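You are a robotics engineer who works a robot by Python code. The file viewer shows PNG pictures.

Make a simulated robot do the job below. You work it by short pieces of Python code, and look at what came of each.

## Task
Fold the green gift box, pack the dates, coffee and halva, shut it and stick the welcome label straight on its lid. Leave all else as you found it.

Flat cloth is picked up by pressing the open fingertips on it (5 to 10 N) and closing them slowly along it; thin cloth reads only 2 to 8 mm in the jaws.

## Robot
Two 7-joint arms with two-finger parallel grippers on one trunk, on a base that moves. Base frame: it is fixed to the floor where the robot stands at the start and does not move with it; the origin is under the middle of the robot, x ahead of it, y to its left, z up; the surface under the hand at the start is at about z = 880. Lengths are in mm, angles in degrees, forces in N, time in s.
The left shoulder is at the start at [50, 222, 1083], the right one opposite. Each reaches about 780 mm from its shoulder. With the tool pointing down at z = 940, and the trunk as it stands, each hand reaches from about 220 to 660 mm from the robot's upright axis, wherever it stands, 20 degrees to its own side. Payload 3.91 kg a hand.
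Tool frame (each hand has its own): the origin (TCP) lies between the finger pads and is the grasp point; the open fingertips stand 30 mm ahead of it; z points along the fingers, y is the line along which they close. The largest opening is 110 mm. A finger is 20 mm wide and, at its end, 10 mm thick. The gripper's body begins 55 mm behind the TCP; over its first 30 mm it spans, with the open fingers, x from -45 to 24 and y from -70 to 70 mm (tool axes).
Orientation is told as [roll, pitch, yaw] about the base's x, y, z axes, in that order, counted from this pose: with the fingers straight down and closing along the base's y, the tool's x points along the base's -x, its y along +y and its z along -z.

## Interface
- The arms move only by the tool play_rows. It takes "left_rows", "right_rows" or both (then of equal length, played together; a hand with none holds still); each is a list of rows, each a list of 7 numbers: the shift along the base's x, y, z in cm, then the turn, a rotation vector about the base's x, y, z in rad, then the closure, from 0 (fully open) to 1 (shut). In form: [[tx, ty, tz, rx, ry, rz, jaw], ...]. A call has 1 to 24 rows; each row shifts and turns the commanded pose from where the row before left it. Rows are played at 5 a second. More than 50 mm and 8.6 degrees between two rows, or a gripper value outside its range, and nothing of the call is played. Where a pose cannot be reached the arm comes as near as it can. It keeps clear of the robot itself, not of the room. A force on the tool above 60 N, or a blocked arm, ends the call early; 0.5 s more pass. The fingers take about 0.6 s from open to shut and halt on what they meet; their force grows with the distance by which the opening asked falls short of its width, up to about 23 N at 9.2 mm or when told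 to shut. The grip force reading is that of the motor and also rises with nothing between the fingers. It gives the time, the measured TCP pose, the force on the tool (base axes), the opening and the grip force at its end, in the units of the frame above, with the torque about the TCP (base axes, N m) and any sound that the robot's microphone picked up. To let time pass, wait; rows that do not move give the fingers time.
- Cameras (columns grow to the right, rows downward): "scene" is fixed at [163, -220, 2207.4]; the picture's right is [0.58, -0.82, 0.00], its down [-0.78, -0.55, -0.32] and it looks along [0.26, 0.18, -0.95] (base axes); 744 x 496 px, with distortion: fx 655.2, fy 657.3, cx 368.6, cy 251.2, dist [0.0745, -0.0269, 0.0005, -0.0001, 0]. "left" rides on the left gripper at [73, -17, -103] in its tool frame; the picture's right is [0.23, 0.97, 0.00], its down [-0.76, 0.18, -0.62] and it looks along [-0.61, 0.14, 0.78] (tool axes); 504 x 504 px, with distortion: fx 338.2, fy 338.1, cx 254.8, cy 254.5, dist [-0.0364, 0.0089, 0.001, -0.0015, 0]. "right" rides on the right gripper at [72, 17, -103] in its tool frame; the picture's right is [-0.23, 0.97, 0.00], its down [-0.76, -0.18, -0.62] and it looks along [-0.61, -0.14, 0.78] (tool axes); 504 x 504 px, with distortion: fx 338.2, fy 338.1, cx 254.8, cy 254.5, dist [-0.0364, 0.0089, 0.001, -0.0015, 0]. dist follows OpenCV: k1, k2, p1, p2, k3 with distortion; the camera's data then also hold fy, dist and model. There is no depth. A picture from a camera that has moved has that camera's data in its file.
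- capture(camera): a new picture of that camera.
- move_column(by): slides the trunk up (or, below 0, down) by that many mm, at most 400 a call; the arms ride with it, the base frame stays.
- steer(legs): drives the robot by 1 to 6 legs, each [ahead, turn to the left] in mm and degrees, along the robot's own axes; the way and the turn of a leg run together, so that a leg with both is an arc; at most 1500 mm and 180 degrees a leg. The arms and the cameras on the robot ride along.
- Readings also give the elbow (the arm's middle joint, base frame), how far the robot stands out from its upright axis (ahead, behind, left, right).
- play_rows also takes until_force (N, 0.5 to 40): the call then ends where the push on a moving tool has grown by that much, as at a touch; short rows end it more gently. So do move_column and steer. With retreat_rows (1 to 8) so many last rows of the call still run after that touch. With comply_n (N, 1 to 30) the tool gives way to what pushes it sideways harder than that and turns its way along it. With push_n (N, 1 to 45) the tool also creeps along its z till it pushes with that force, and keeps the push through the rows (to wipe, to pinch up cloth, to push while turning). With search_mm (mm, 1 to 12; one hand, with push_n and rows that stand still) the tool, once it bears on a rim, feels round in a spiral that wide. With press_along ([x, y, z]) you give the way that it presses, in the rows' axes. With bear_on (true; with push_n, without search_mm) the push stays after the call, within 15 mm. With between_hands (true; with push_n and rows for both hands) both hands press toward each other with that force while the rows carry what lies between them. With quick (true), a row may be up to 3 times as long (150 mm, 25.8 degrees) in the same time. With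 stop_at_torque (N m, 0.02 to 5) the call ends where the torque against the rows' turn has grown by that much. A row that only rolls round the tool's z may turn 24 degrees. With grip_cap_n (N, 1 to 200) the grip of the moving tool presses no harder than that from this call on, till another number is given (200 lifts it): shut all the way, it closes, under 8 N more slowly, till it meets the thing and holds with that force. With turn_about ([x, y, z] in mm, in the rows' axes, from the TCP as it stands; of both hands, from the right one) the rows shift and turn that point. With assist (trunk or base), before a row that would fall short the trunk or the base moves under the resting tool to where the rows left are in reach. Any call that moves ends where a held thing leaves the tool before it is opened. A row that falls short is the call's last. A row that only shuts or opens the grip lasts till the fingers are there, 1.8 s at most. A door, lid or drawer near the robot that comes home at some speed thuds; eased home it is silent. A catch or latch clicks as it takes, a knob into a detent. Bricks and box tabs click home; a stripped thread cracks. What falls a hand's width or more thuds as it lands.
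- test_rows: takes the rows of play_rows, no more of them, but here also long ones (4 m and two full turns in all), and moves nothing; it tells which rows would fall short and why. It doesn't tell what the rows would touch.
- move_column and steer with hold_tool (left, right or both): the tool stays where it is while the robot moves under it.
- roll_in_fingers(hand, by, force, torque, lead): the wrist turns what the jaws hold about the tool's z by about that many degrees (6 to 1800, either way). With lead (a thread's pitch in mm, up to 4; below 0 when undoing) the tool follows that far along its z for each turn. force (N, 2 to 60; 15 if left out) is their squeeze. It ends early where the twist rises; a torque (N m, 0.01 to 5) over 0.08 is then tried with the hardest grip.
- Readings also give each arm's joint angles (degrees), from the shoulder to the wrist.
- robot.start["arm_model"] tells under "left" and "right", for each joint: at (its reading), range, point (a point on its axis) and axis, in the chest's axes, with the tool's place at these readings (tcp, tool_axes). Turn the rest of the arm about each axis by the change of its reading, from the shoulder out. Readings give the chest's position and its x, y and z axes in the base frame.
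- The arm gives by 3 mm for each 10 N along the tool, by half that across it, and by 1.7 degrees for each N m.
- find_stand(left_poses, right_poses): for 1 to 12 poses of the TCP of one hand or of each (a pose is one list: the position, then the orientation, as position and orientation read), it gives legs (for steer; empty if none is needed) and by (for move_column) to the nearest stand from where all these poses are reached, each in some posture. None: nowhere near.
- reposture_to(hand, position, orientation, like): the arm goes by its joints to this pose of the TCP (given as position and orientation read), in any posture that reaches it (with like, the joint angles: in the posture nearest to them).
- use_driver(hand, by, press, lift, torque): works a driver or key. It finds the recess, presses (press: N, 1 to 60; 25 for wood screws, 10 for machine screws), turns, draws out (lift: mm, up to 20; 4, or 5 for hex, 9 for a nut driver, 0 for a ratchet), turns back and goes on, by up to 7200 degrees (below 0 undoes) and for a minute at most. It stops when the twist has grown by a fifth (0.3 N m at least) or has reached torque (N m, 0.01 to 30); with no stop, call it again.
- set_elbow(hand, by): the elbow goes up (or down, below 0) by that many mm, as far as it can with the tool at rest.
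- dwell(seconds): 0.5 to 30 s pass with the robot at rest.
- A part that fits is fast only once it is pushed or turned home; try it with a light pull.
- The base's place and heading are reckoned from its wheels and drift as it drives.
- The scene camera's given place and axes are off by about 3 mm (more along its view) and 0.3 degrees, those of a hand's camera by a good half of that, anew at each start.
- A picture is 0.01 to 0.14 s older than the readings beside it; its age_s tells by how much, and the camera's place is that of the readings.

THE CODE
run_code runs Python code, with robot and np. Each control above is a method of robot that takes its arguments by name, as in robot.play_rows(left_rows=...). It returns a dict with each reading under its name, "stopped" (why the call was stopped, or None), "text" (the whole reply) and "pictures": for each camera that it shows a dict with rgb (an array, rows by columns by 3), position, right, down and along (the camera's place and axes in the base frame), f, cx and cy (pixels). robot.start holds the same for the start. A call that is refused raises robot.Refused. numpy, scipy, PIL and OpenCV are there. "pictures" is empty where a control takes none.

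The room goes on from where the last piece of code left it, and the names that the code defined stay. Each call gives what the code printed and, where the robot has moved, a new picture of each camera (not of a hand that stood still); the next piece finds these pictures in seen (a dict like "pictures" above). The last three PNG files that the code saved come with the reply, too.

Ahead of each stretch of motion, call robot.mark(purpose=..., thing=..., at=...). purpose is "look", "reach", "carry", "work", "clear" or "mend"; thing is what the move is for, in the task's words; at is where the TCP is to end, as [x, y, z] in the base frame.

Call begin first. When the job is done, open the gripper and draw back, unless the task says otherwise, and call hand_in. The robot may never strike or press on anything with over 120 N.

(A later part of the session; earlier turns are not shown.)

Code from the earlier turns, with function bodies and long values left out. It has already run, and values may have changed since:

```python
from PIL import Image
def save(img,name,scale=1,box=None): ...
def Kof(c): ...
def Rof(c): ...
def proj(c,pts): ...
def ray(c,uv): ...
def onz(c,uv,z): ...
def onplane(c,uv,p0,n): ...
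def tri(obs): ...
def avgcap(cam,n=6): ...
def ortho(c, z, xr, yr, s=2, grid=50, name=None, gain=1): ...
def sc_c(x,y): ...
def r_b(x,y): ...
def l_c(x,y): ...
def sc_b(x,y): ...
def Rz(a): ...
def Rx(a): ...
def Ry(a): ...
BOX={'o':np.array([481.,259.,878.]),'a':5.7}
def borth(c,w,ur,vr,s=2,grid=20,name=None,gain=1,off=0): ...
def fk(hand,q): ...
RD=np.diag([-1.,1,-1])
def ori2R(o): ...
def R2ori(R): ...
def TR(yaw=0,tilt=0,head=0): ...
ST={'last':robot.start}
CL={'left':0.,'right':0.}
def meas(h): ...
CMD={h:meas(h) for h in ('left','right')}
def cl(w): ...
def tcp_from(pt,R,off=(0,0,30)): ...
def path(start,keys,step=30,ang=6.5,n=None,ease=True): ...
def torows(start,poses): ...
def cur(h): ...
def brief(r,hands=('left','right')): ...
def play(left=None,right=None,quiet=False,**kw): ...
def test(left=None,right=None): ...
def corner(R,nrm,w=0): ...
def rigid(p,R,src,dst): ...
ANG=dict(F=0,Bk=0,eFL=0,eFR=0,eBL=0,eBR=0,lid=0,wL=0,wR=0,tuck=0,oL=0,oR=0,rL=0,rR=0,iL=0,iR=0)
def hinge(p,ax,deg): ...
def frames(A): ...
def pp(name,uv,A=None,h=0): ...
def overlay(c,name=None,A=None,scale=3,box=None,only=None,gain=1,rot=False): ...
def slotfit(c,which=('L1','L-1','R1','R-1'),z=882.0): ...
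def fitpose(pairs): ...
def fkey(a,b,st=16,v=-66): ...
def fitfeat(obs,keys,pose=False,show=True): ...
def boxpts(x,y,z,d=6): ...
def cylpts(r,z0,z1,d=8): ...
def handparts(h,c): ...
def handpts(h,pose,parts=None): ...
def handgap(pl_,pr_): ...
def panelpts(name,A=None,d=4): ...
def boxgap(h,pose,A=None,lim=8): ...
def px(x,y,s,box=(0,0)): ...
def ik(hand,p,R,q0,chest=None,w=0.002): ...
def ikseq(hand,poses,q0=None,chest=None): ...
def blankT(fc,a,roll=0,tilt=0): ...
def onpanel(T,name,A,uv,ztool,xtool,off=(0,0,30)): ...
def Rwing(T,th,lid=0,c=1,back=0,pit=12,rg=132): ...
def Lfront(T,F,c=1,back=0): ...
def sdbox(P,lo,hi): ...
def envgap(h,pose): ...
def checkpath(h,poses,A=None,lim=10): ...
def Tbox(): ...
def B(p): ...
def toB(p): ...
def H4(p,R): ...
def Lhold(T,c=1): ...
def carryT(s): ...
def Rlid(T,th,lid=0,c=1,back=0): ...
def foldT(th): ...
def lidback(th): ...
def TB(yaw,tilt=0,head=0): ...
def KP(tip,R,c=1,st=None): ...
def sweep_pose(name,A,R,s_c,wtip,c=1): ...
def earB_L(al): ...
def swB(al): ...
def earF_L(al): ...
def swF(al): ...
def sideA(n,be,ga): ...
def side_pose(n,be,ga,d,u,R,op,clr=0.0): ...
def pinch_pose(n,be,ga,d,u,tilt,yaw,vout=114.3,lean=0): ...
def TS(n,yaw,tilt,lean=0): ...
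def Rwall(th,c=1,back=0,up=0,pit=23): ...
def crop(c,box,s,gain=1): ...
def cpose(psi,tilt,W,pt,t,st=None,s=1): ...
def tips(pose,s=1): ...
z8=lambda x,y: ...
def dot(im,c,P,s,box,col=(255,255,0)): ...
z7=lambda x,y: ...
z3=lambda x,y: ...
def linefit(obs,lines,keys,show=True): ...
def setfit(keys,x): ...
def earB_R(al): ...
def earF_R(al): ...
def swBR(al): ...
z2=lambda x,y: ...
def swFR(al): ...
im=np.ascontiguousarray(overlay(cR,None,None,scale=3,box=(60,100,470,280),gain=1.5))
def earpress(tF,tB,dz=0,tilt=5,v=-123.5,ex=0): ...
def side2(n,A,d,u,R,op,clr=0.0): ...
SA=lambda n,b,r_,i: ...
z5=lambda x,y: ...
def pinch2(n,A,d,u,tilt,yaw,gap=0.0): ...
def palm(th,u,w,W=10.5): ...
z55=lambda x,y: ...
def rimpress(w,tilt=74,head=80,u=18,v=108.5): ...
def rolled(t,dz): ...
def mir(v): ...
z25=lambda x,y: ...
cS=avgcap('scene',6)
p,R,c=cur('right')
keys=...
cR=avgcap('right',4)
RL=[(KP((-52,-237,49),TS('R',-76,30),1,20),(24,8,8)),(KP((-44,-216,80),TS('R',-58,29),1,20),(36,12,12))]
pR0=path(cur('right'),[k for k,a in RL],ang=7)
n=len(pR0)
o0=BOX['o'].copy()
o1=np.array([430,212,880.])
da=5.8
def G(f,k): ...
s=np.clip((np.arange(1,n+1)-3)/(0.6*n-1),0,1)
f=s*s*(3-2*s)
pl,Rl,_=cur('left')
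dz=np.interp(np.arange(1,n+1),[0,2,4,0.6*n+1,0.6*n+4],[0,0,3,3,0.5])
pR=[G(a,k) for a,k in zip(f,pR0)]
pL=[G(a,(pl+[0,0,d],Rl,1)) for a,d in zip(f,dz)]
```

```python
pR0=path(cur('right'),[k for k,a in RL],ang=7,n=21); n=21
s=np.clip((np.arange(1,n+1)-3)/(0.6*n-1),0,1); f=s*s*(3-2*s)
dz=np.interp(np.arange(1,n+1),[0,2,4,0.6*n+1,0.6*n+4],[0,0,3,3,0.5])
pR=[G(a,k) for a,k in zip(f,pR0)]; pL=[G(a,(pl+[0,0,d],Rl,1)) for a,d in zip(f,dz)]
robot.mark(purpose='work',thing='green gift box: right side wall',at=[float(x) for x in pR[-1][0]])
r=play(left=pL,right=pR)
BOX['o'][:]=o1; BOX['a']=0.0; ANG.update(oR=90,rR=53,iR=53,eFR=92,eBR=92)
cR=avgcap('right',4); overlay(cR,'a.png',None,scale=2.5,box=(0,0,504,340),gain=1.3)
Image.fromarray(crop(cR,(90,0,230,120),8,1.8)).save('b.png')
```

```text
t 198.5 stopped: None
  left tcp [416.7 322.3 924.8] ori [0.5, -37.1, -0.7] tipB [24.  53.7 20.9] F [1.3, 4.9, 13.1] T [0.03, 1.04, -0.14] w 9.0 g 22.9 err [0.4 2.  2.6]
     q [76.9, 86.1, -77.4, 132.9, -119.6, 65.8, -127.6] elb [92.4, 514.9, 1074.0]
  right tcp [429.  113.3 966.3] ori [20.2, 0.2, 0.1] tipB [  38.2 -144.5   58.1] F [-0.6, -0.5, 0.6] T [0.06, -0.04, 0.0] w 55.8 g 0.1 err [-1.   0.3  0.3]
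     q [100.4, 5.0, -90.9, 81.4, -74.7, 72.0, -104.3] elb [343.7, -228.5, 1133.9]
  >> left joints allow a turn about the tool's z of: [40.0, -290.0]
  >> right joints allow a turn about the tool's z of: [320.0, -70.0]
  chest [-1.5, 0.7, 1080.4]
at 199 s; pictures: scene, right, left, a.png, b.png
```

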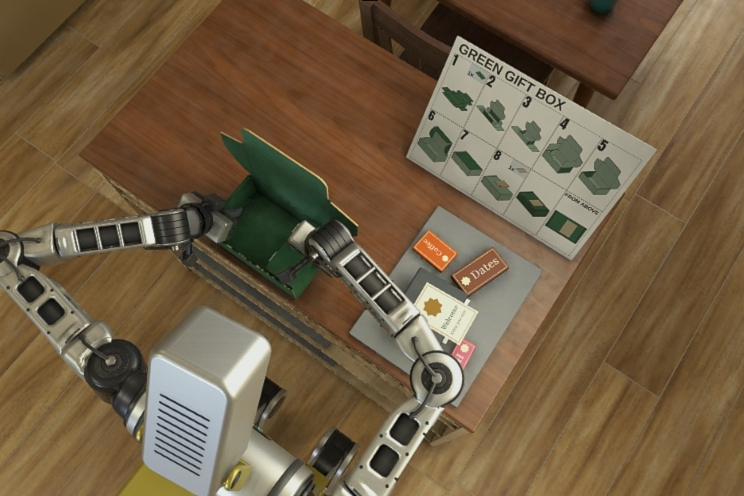

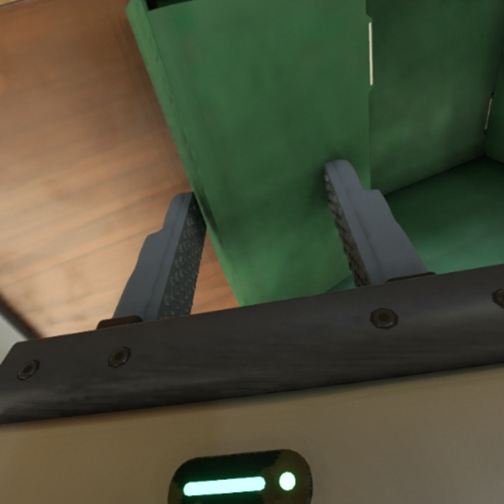

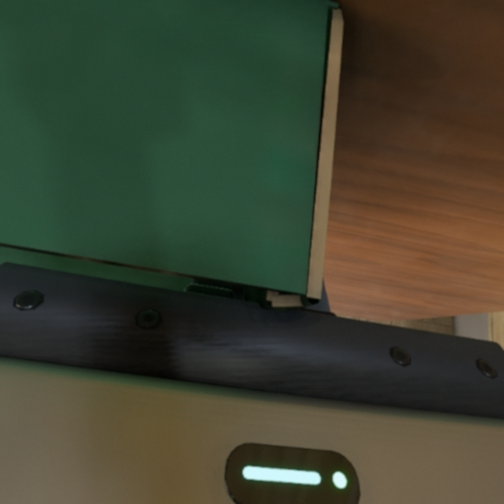

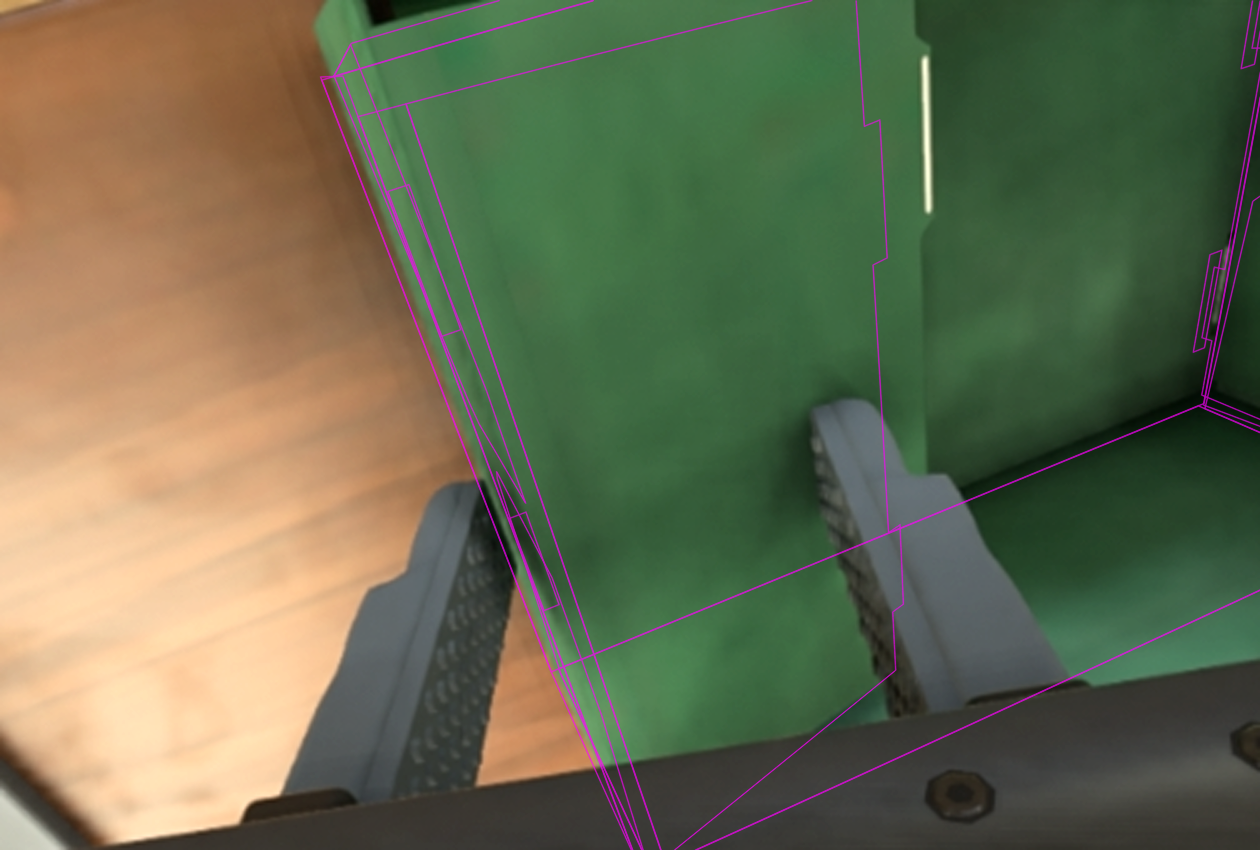

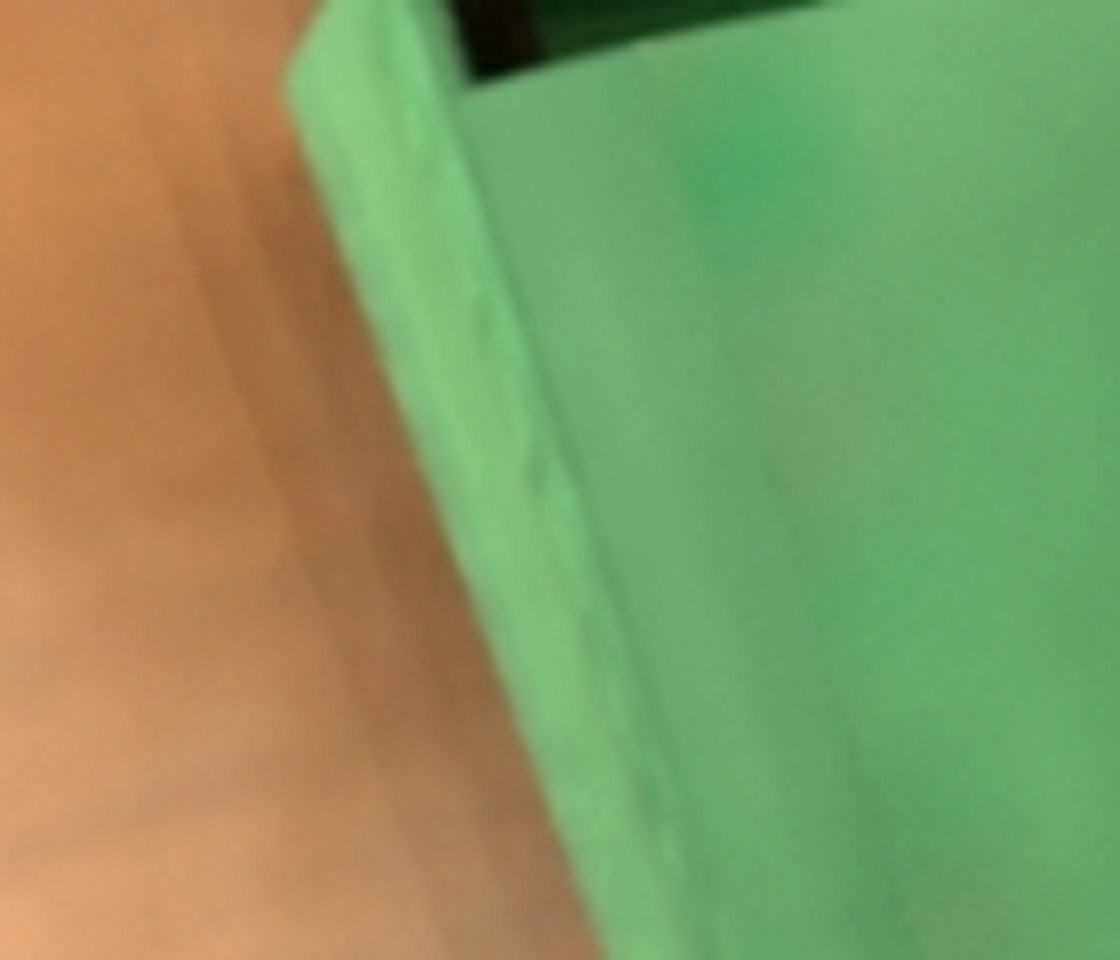

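```python
z8=lambda x,y: px(x,y,8,(90,0,230,120))
obs=[(cR,'rR',(-68.5,-186),z8(468,92),-1.25),(cR,'iR',(-68.5,-192.5),z8(640,45),-1.25),(cR,'iR',(-48,-265.7),z25(926,57),-1.25),(cR,'iR',(-27,-265.7),z25(929,212),-1.25),(cR,'base',(27,105),z25(1228,247),1.0),(cR,'base',(48,105),z25(1215,322),1.0)]
lines=[(cR,'base',(70.75,110),(70.75,-110),z25(965,490),1.25),(cR,'base',(70.75,110),(70.75,-110),z25(1200,398),1.25),(cR,'oR',(-72.5,-114),(72.5,-114),z8(290,95),-1.25),(cR,'oR',(-72.5,-114),(72.5,-114),z8(610,958),-1.25)]
keys=['oR','rR','iR']; x=linefit(obs,lines,keys); setfit(keys,x)
overlay(cR,'a.png',None,scale=2.5,box=(0,0,504,340),gain=1.3); print(tips((*meas('right'),cl(55.8)),-1))
cS=avgcap('scene',6); overlay(cS,'b.png',None,scale=6,box=(190,110,380,310),gain=1.3)
```

```text
{'oR': 91.2, 'rR': 39.9, 'iR': 62.1, 'x': 423.7, 'y': 215.2, 'a': -0.5} res [-0.2  0.   0.5 -0.7  0.2  2.2 -0.   0.5 -1.8 -0.2 -2.  -1.1 -2.5 -2.6  1.   1. ]
[array([  -3.7, -117.8,   48.5]), array([  16.3, -117.6,   48.5]), array([ -4.3, -65.4,  67.8]), array([ 15.7, -65.2,  67.7])]
at 199 s; pictures: a.png, b.png
```

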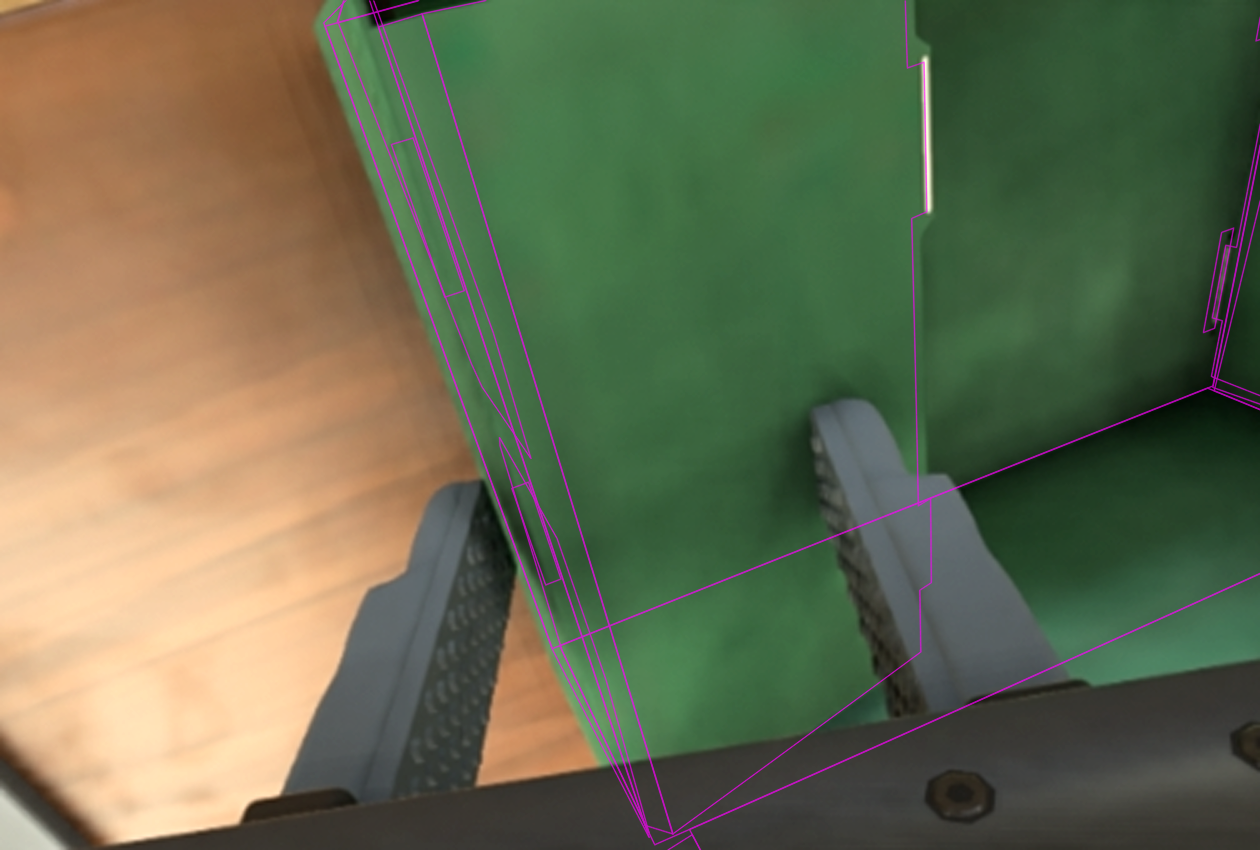

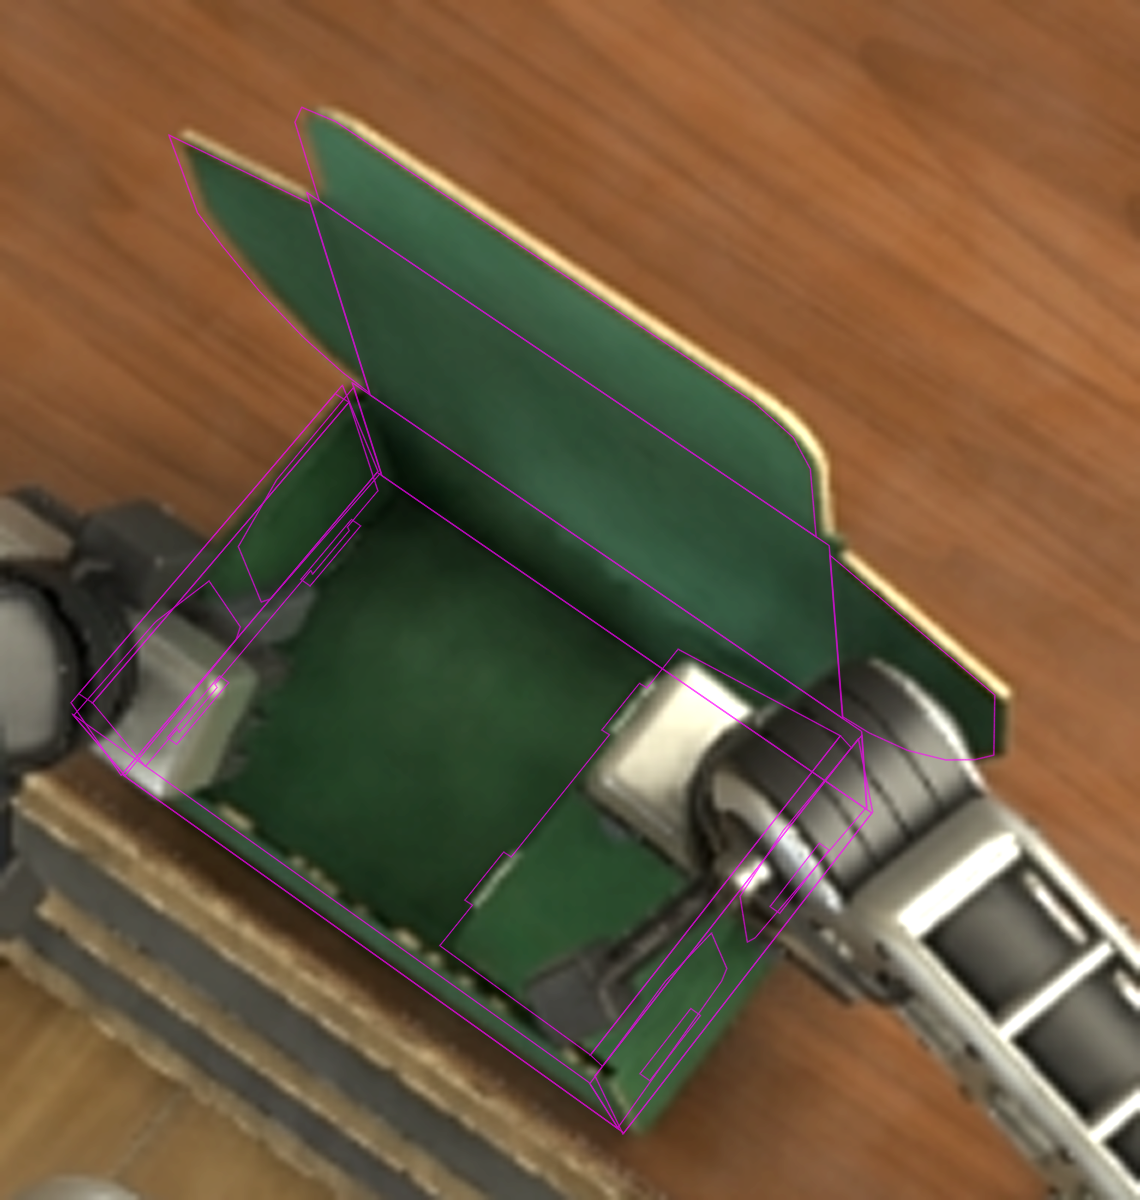

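```python
BOX['o'][:2]=(424.0,213.8); BOX['a']=-0.5; ANG.update(oR=90)
def pinch3(n,A,d,u,tilt,lean,gap=0.0):
    s=1 if n=='L' else -1; q=pp('i'+n,(u,s*(192.5+d)),A,-1.25); t=np.radians(tilt)
    op=(113.95+gap-s*q[1])/np.cos(t)
    R=Rz(BOX['a'])@Rx(-s*tilt)@Ry(-lean)@RD
    return (tcp_from(B(q),R,(10,-s*op/2,30)),R,cl(op))
SP=[(pinch3('R',SA('R',90,50,72),50,-1,14,12,0.5),(90,50,72)),(pinch3('R',SA('R',90,59,83),54,3,8,24,0.3),(90,59,83)),(pinch3('R',SA('R',90,66,94),56,6,3,34,0.2),(90,66,94)),(pinch3('R',SA('R',90,62,111),58,8,0,37,0.0),(90,62,111))]
for k,a in SP: print(a,toB(k[0]+k[1][:,2]*30).round(1),round(110*(1-k[2]),1),toB(k[0]+k[1]@[24,0,-55]).round(1),boxgap('right',k,SA('R',*a),5)[0],handgap(cur('left'),k))
CMD['right']=meas('right')
pR=path(cur('right'),[k+(8,) for k,a in SP],ang=6); print(len(pR))
kF=KP((16,-109.5,25.0),Rz(BOX['a'])@Rx(-3.4)@Ry(-37)@RD,1); kF=(kF[0]+[0,-1.5,0],kF[1],1)
print(robot.test_rows(right_rows=torows(CMD['right'],pR+[kF]))['text']); ikseq('right',[k for k,a in SP]+[kF])
```

```text
(90, 50, 72) [  8.8 -90.1  49.4] 51.3 [ -32.4 -109.   125.2] [('finger', 'oR', 1.4), ('finger', 'iR', 0.7)] (89.3, 'body', 'body')
(90, 59, 83) [ 12.1 -94.1  37.5] 41.8 [ -44.4 -103.6  104.7] [('finger', 'oR', 1.0), ('finger', 'iR', 0.7)] (82.3, 'body', 'body')
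(90, 66, 94) [  14.3 -100.6   30.1] 27.8 [ -53.1 -103.6   87.1] [('finger', 'oR', 1.1), ('finger', 'rR', 3.9), ('finger', 'iR', 1.4)] (81.8, 'body', 'body')
(90, 62, 111) [  16.  -106.3   26.5] 15.3 [ -54.3 -106.3   79.9] [('finger', 'eFR', 4.4), ('finger', 'eBR', 4.5), ('finger', 'oR', 0.5), ('finger', 'rR', 1.0), ('body', 'rR', 2.2), ('finger', 'iR', 0.7), ('body', 'iR', 2.4)] (84.4, 'body', 'body')
9
every row is in reach
[105.   2. -96.  87. -86.  70. -92.] err 0.0 elb [ 337. -212. 1157.] wr [ 386.   72. 1138.]
[ 109.   -2. -102.   93.  -97.   72.  -80.] err 0.0 elb [ 330. -190. 1174.] wr [ 346.   92. 1117.]
[ 112.   -6. -106.   96. -105.   75.  -72.] err 0.0 elb [ 323. -169. 1184.] wr [ 314.  105. 1092.]
[ 112.   -8. -108.   97. -107.   76.  -70.] err 0.0 elb [ 321. -160. 1186.] wr [ 307.  109. 1082.]
[ 113.   -9. -109.   95. -105.   78.  -73.] err 0.0 elb [ 319. -154. 1187.] wr [ 307.  114. 1080.]
at 199 s; pictures: scene
```

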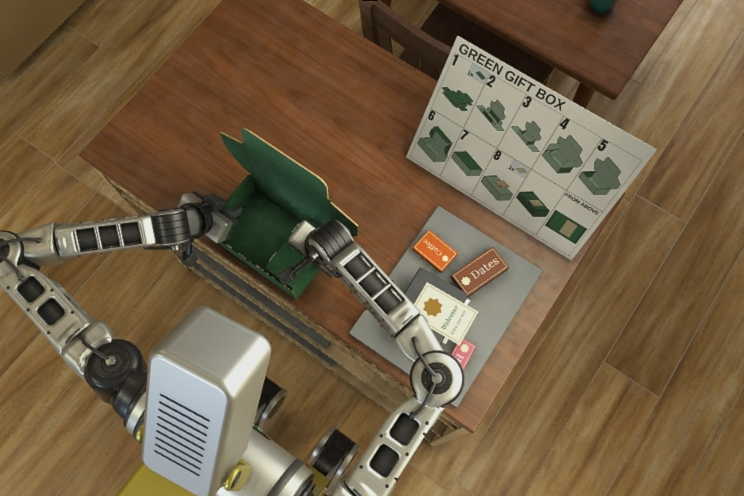

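```python
robot.mark(purpose='work',thing='green gift box: right inner wall',at=[float(x) for x in kF[0]])
k=SP[-1][0]
kM=((k[0]+kF[0])/2+[0,-1,0.7],Rz(BOX['a'])@Rx(-1.2)@Ry(-37)@RD,1)
r=play(right=pR+[kM,kF,kF],until_force=20); brief(r,('left',))
cR=avgcap('right',3); Image.fromarray(crop(cR,(60,150,330,340),4.5,1.8)).save('a.png')
```

```text
t 201.4 stopped: stopped in row 11 (right hand): the force on the tool changed by as much as was asked; the commanded pose now lies on the row's line, as far along as the tool got
  right tcp [420.1 107.9 939.7] ori [2.4, -37.7, -1.6] tipB [  15.4 -105.    36. ] F [-1.2, -3.6, 2.8] T [0.39, -0.13, 0.06] w 21.8 g 19.1 err [0. 0. 0.]
     q [116.1, -8.0, -109.2, 98.2, -105.0, 73.4, -68.5] elb [316.1, -163.8, 1200.3]
  >> right joints allow a turn about the tool's z of: [270.0, -100.0]
  >> stopped in row 11 (right hand): the force on the tool changed by as much as was asked; the commanded pose now lies on the row's line, as far along as the tool got
  chest [-1.2, 0.2, 1078.6]
t 201.4 stopped: stopped in row 11 (right hand): the force on the tool changed by as much as was asked; the commanded pose now lies on the row's line, as far along as the tool got
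  left tcp [416.8 321.3 925.6] ori [0.5, -36.2, 0.1] tipB [  9.6 107.9  21.4] F [0.6, 2.0, 1.7] T [-0.05, 0.23, -0.01] w 9.0 g 22.5 err [0.5 1.  3.4]
     q [77.2, 85.6, -77.2, 132.4, -118.9, 67.2, -127.5] elb [94.3, 515.3, 1074.3]
  >> right joints allow a turn about the tool's z of: [270.0, -100.0]
  >> stopped in row 11 (right hand): the force on the tool changed by as much as was asked; the commanded pose now lies on the row's line, as far along as the tool got
  chest [-1.2, 0.2, 1078.6]
at 201 s; pictures: scene, right, a.png
```

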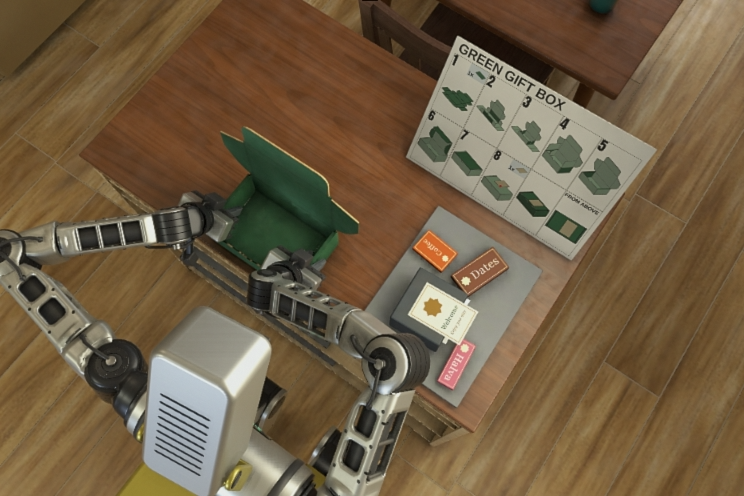

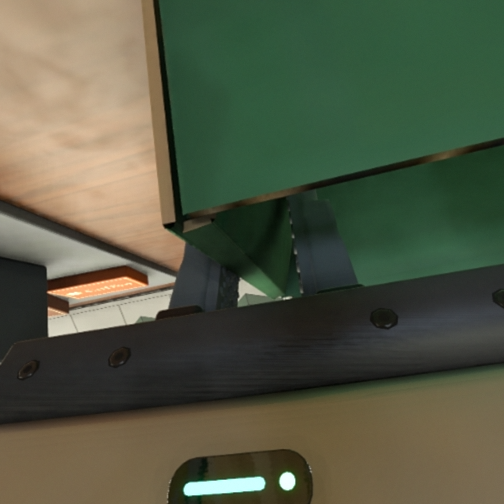

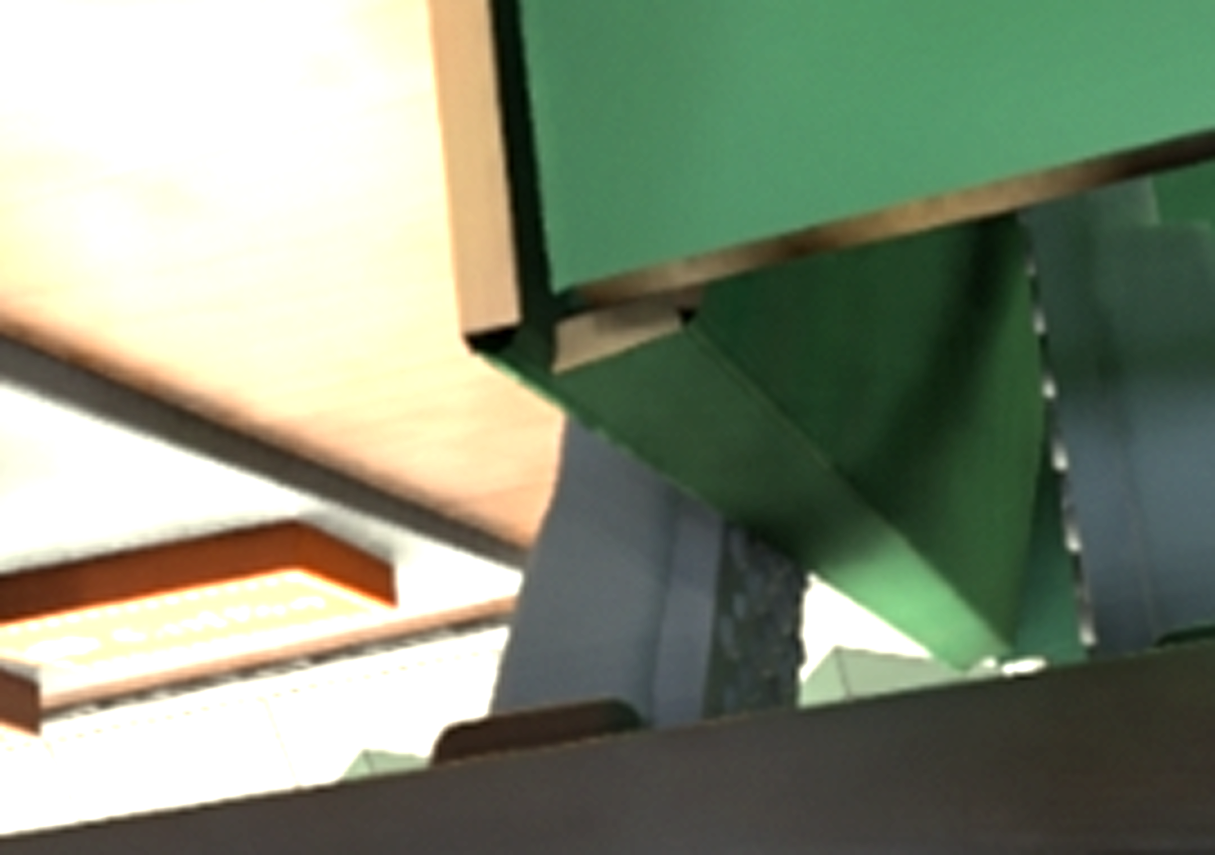

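```python
ANG.update(rR=92,iR=69)
def Rp(tilt,lean): return Rz(BOX['a'])@Rx(tilt)@Ry(-lean)@RD
def foot(W,w,u=14,tilt=0,lean=28,c=None,out=0.0):
    "outer pad's lowest corner on the outer wall at height w"
    R=Rp(tilt,lean); return (tcp_from(B((u,-113.95-out,w)),R,(10,W/2,30))+0,R,cl(W) if c is None else c)
# which finger is the outer one
R=Rp(0,28); print((R@[0,1,0]).round(2))
def foot(W,w,u=10,tilt=0,lean=28,c=None,out=0.0):
    R=Rp(tilt,lean); return (tcp_from(B((u,-113.95-out,w)),R,(10,-W/2,30)),R,cl(W) if c is None else c)
print(tips((*meas('right'),cl(21.8)),-1))
k1=foot(28,27,tilt=2,lean=35,out=0.8); k2=foot(33,11.5,tilt=1,lean=28,out=0.8); k3=foot(20,12,tilt=1,c=cl(12)); k4=foot(12,12.5,tilt=0,c=1); k5=foot(9.3,12,tilt=-2,c=1,out=0.8)
for k in (k1,k2,k3,k4,k5): print(toB(k[0]+k[1][:,2]*30).round(1),toB(k[0]+k[1]@[24,0,-55]).round(1))
robot.mark(purpose='mend',thing='green gift box: right inner wall',at=[float(x) for x in k5[0]])
pR=path(cur('right')[:2]+(cl(21),),[k1+(6,),k2+(6,)])
pl,Rl,_=cur('left'); pL=[(pl+[0,0,-3*min(1,(i+1)/3)],Rl,1) for i in range(len(pR))]
r=play(right=pR,left=pL)
mid=lambda a,b,t: (a[0]+(b[0]-a[0])*t,a[1],a[2]+(b[2]-a[2])*t)
r=play(right=[mid(k2,k3,0.5),k3,k4,k5,k5,k5]); brief(r,('left',))
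cR=avgcap('right',3); Image.fromarray(crop(cR,(60,50,360,340),4,1.6)).save('a.png')
```

```text
[0. 1. 0.]
[array([   7.5, -115.8,   29.5]), array([  23.4, -116.1,   41.7]), array([  7.4, -94. ,  30.2]), array([ 23.2, -94.3,  42.5])]
[  18.2 -101.    33.2] [ -50.2 -102.9   89. ]
[ 18.8 -98.3  16.5] [-42.3 -99.4  80.3]
[  18.8 -104.    16.9] [ -42.3 -105.1   80.6]
[  18.8 -108.    17.2] [ -42.3 -108.    81. ]
[  18.8 -109.9   16.5] [ -42.3 -107.7   80.3]
t 203.1 stopped: None
  left tcp [416.4 321.2 925.6] ori [0.4, -36.1, 0.2] tipB [  9.1 107.8  21.4] F [2.6, 1.3, 8.8] T [-0.02, 0.47, 0.15] w 9.0 g 22.9 err [0.1 0.9 6.4]
     q [77.1, 85.5, -77.1, 132.3, -119.0, 67.3, -127.3] elb [94.3, 515.3, 1074.3]
  right tcp [427.4 115.4 924.1] ori [0.3, -27.5, -0.5] tipB [ 18.1 -98.2  17.5] F [0.1, -5.3, 4.7] T [0.01, 0.07, 0.1] w 34.0 g 3.4 err [-0.5  0.4  1.1]
     q [111.3, -8.7, -107.6, 88.8, -96.1, 73.4, -80.1] elb [326.5, -158.5, 1178.0]
  >> left joints allow a turn about the tool's z of: [40.0, -300.0]
  >> right joints allow a turn about the tool's z of: [280.0, -90.0]
  chest [-1.5, -0.3, 1078.9]
t 204.8 stopped: None
  right tcp [427.5 106.1 926.4] ori [-0.8, -27.8, 0.4] tipB [  18.4 -107.9   19.9] F [-2.3, -7.6, 7.8] T [0.87, -0.16, 0.38] w 12.6 g 18.0 err [-0.3  1.4  3.4]
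     q [111.9, -7.4, -107.9, 90.7, -96.2, 73.8, -80.4] elb [323.5, -163.2, 1182.9]
  >> right joints allow a turn about the tool's z of: [270.0, -90.0]
  chest [-1.4, -0.8, 1078.9]
t 204.8 stopped: None
  left tcp [416.3 321.8 925.6] ori [0.6, -36.0, -0.2] tipB [  9.  108.3  21.3] F [1.7, 5.4, 9.2] T [-0.02, 0.66, 0.0] w 9.0 g 23.0 err [0.  1.5 6.4]
     q [77.0, 85.6, -77.1, 132.1, -118.7, 67.1, -127.8] elb [90.7, 517.2, 1072.4]
  >> right joints allow a turn about the tool's z of: [270.0, -90.0]
  chest [-1.4, -0.8, 1078.9]
at 205 s; pictures: scene, right, a.png
```

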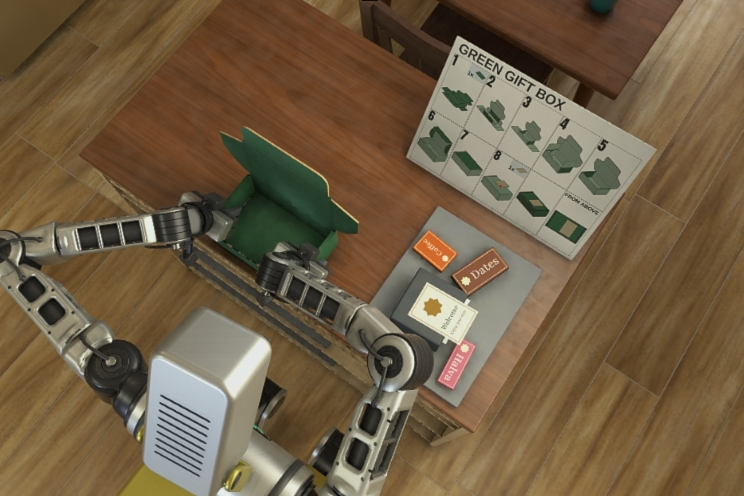

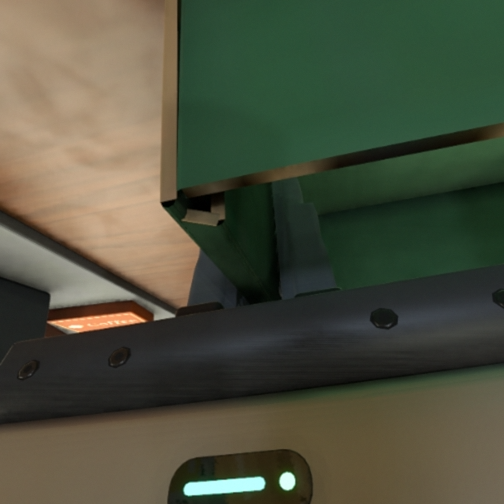

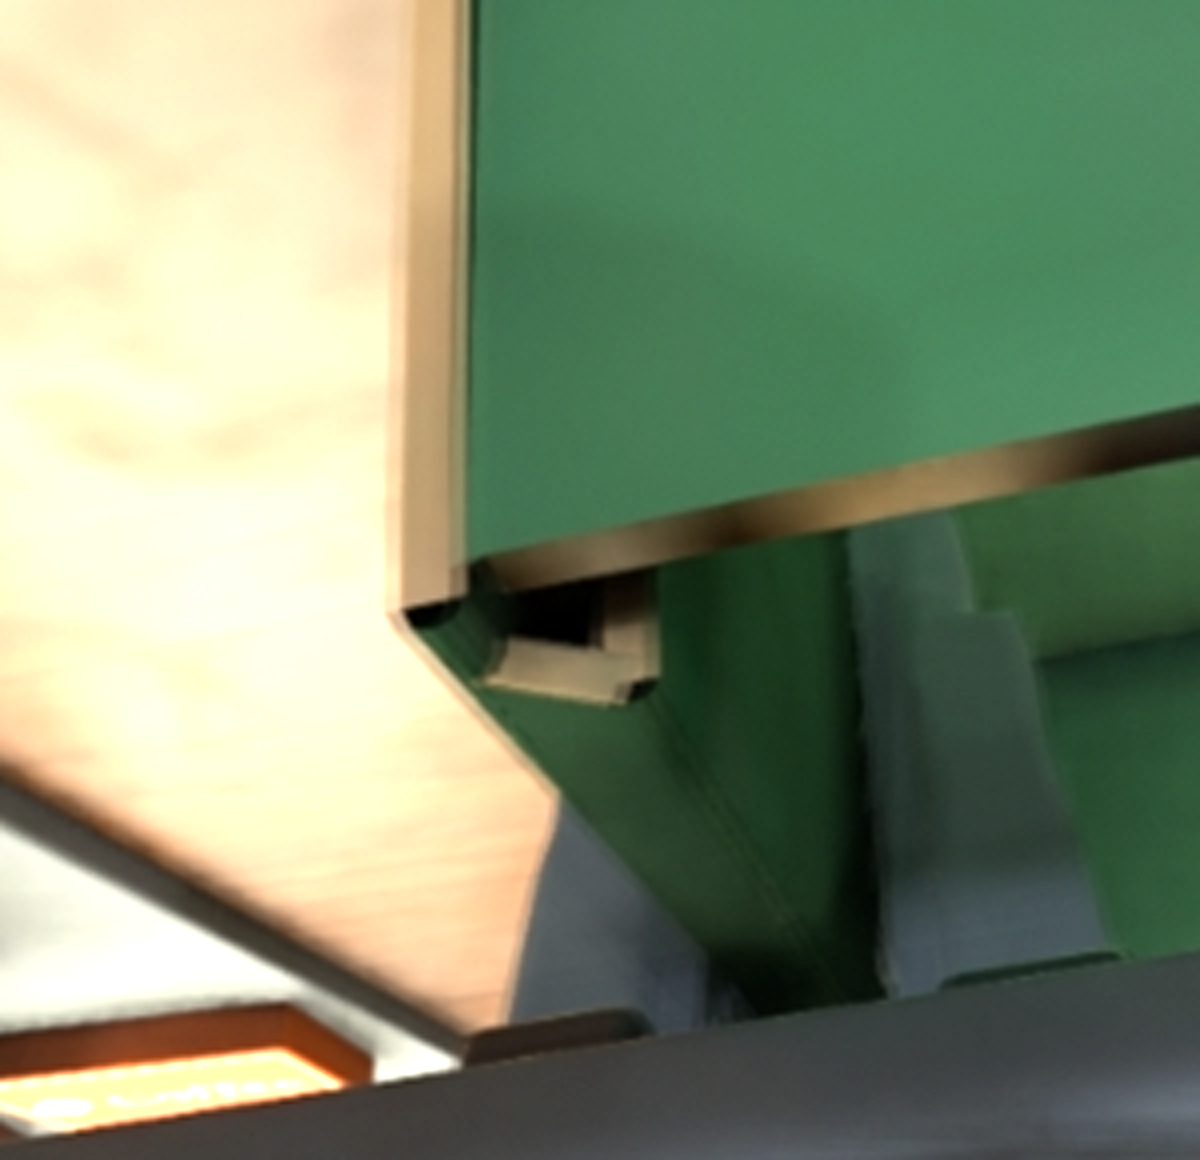

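```python
p,R,c=cur('right')
Q=Rz(BOX['a'])@Rx(-1.2)@Rz(-BOX['a'])
pR=[(p+[0,-2,0.5],R,1),(p+[0,-4.5,1],Q@R,1),(p+[0,-5.5,0.5],Q@R,1),(p+[0,-5.5,0],Q@R,1),(p+[0,-5.5,0],Q@R,1)]
robot.mark(purpose='work',thing='green gift box: right tabs',at=[float(x) for x in pR[-1][0]])
r=play(right=pR); brief(r,('left',))
cR=robot.capture(camera='right')['pictures']['right'] if False else avgcap('right',2); Image.fromarray(crop(cR,(60,50,360,340),4,1.6)).save('a.png')
```

```text
t 206.0 stopped: None
  right tcp [426.2 103.9 925.6] ori [-1.8, -27.9, 1.1] tipB [  17.2 -110.4   19.1] F [-1.3, 3.1, 4.7] T [1.1, -0.24, 0.3] w 9.4 g 23.2 err [-1.6  4.7  2.6]
     q [112.1, -7.3, -108.0, 91.1, -96.1, 74.2, -80.8] elb [323.7, -166.2, 1183.3]
  >> right joints allow a turn about the tool's z of: [270.0, -90.0]
  chest [-0.5, 1.3, 1079.8]
t 206.0 stopped: None
  left tcp [416.3 324.4 924. ] ori [0.6, -36.0, -0.3] tipB [  9.  110.9  19.7] F [0.8, 2.8, 8.9] T [-0.04, 0.55, -0.07] w 9.0 g 23.4 err [0.  4.1 4.8]
     q [77.1, 85.5, -77.1, 132.2, -118.6, 67.2, -127.9] elb [92.5, 517.4, 1072.5]
  >> right joints allow a turn about the tool's z of: [270.0, -90.0]
  chest [-0.5, 1.3, 1079.8]
at 206 s; pictures: scene, a.png
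```

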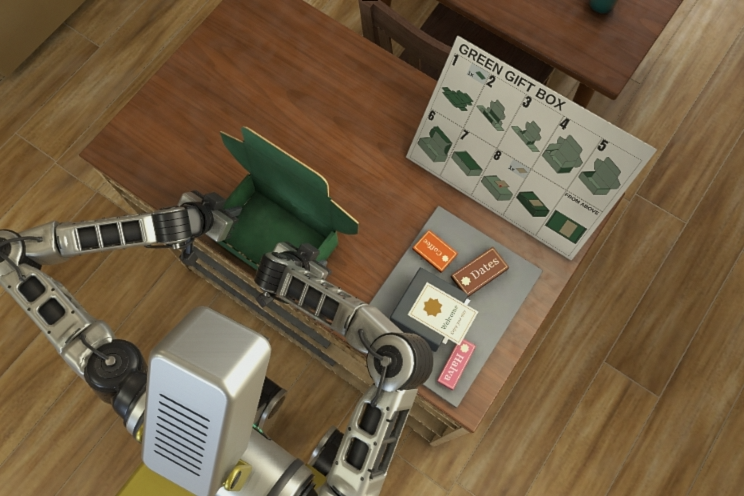

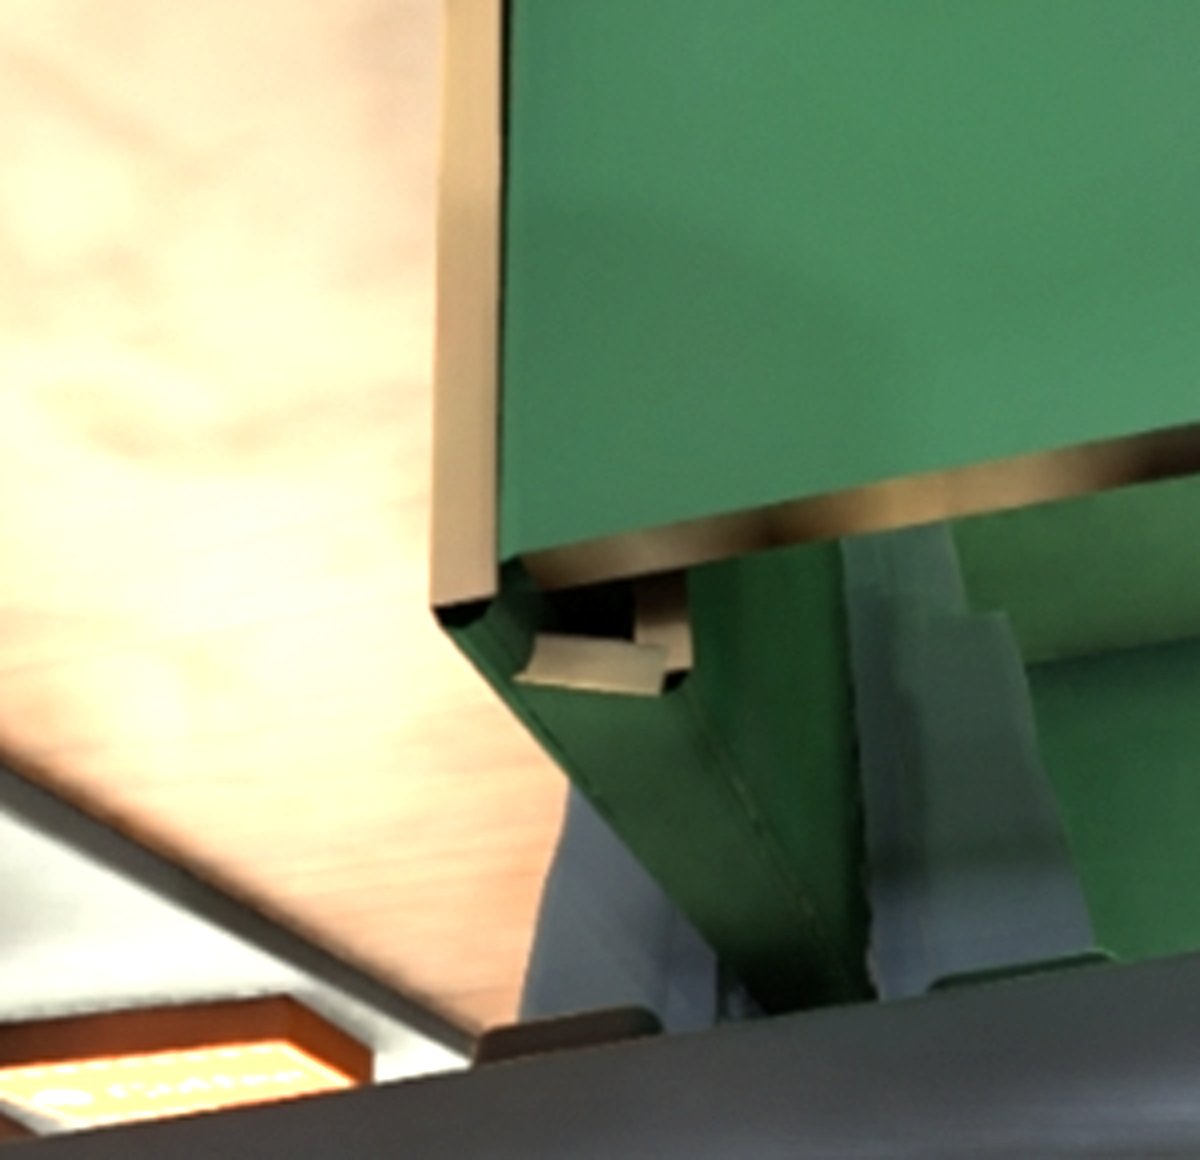

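```python
import inspect
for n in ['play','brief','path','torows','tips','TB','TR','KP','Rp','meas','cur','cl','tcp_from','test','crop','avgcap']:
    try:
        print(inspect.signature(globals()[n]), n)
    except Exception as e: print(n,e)
print(BOX, ANG)
for h in ['left','right']:
    print(h, CMD[h], meas(h), CL[h])
print(ST['last']['text'])
from PIL import Image
for cam in ['scene','right','left']:
    c=robot.capture(camera=cam)
    print(c.keys() if isinstance(c,dict) else type(c))
    break
```

```text
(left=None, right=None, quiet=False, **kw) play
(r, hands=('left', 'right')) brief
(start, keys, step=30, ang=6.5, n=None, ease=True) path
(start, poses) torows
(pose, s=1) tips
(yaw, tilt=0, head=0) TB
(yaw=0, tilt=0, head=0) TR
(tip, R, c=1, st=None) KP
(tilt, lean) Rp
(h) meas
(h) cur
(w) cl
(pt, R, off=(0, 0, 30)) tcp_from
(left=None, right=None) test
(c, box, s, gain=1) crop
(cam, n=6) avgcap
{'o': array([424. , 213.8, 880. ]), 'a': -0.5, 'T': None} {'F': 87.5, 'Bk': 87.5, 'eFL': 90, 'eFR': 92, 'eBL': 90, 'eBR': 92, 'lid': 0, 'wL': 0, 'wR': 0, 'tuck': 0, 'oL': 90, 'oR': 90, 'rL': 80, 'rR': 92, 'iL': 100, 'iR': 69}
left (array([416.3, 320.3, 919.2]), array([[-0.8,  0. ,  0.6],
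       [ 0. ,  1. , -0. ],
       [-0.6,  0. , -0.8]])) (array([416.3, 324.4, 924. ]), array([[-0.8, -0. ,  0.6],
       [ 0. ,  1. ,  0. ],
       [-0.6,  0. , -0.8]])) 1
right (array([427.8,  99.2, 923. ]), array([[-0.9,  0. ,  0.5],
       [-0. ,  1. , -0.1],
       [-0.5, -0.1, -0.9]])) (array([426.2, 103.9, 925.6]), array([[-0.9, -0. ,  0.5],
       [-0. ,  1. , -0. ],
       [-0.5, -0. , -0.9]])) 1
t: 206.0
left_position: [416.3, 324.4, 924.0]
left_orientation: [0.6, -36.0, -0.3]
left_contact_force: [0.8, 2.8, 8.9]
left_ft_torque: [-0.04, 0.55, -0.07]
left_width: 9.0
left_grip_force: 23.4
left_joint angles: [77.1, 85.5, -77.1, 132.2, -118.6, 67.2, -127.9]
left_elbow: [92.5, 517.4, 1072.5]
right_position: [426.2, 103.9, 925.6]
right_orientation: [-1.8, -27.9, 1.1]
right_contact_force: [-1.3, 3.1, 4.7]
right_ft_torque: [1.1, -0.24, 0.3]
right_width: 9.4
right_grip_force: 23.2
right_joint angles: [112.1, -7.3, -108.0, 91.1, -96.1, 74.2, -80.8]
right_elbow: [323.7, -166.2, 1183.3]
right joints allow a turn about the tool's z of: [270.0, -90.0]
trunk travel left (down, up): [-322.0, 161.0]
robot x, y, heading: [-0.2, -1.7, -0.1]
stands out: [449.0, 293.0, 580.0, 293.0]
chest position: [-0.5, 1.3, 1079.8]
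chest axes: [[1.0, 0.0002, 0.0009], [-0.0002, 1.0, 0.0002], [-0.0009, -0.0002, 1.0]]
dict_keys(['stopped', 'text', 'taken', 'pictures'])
at 206 s; pictures: none, as the robot has not moved
```

```python
cs=avgcap('scene',6); cr=avgcap('right',4); cl_=avgcap('left',4)
print(proj(cs,B(0,0,0)) if True else 0)
im=crop(cs,(150,100,450,330),4,1.0)
print(type(im))
(im if hasattr(im,'save') else Image.fromarray(im)).save('a.png')
Image.fromarray(np.clip(cr['rgb'],0,255).astype('uint8')).resize((1008,1008)).save('b.png')
Image.fromarray(np.clip(cl_['rgb'],0,255).astype('uint8')).resize((1008,1008)).save('c.png')
```

```text
Traceback (most recent call last):
  File "code123", line 2, in <module>
    print(proj(cs,B(0,0,0)) if True else 0)
                  ~^^^^^^^
TypeError: B() takes 1 positional argument but 3 were given
at 206 s; pictures: none, as the robot has not moved
```

```python
print(proj(cs,B([0,0,0])))
p=proj(cs,B([0,0,40])); p=np.ravel(p)
bx=(int(p[0]-130),int(p[1]-110),int(p[0]+130),int(p[1]+110))
im=crop(cs,bx,4,1.0)
print(type(im))
(im if hasattr(im,'save') else Image.fromarray(im)).save('a.png')
Image.fromarray(np.clip(cr['rgb'],0,255).astype('uint8')).resize((1008,1008)).save('b.png')
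Image.fromarray(np.clip(cl_['rgb'],0,255).astype('uint8')).resize((1008,1008)).save('c.png')
```

```text
[[273.1 242.3]]
<class 'numpy.ndarray'>
at 206 s; pictures: a.png, b.png, c.png
```

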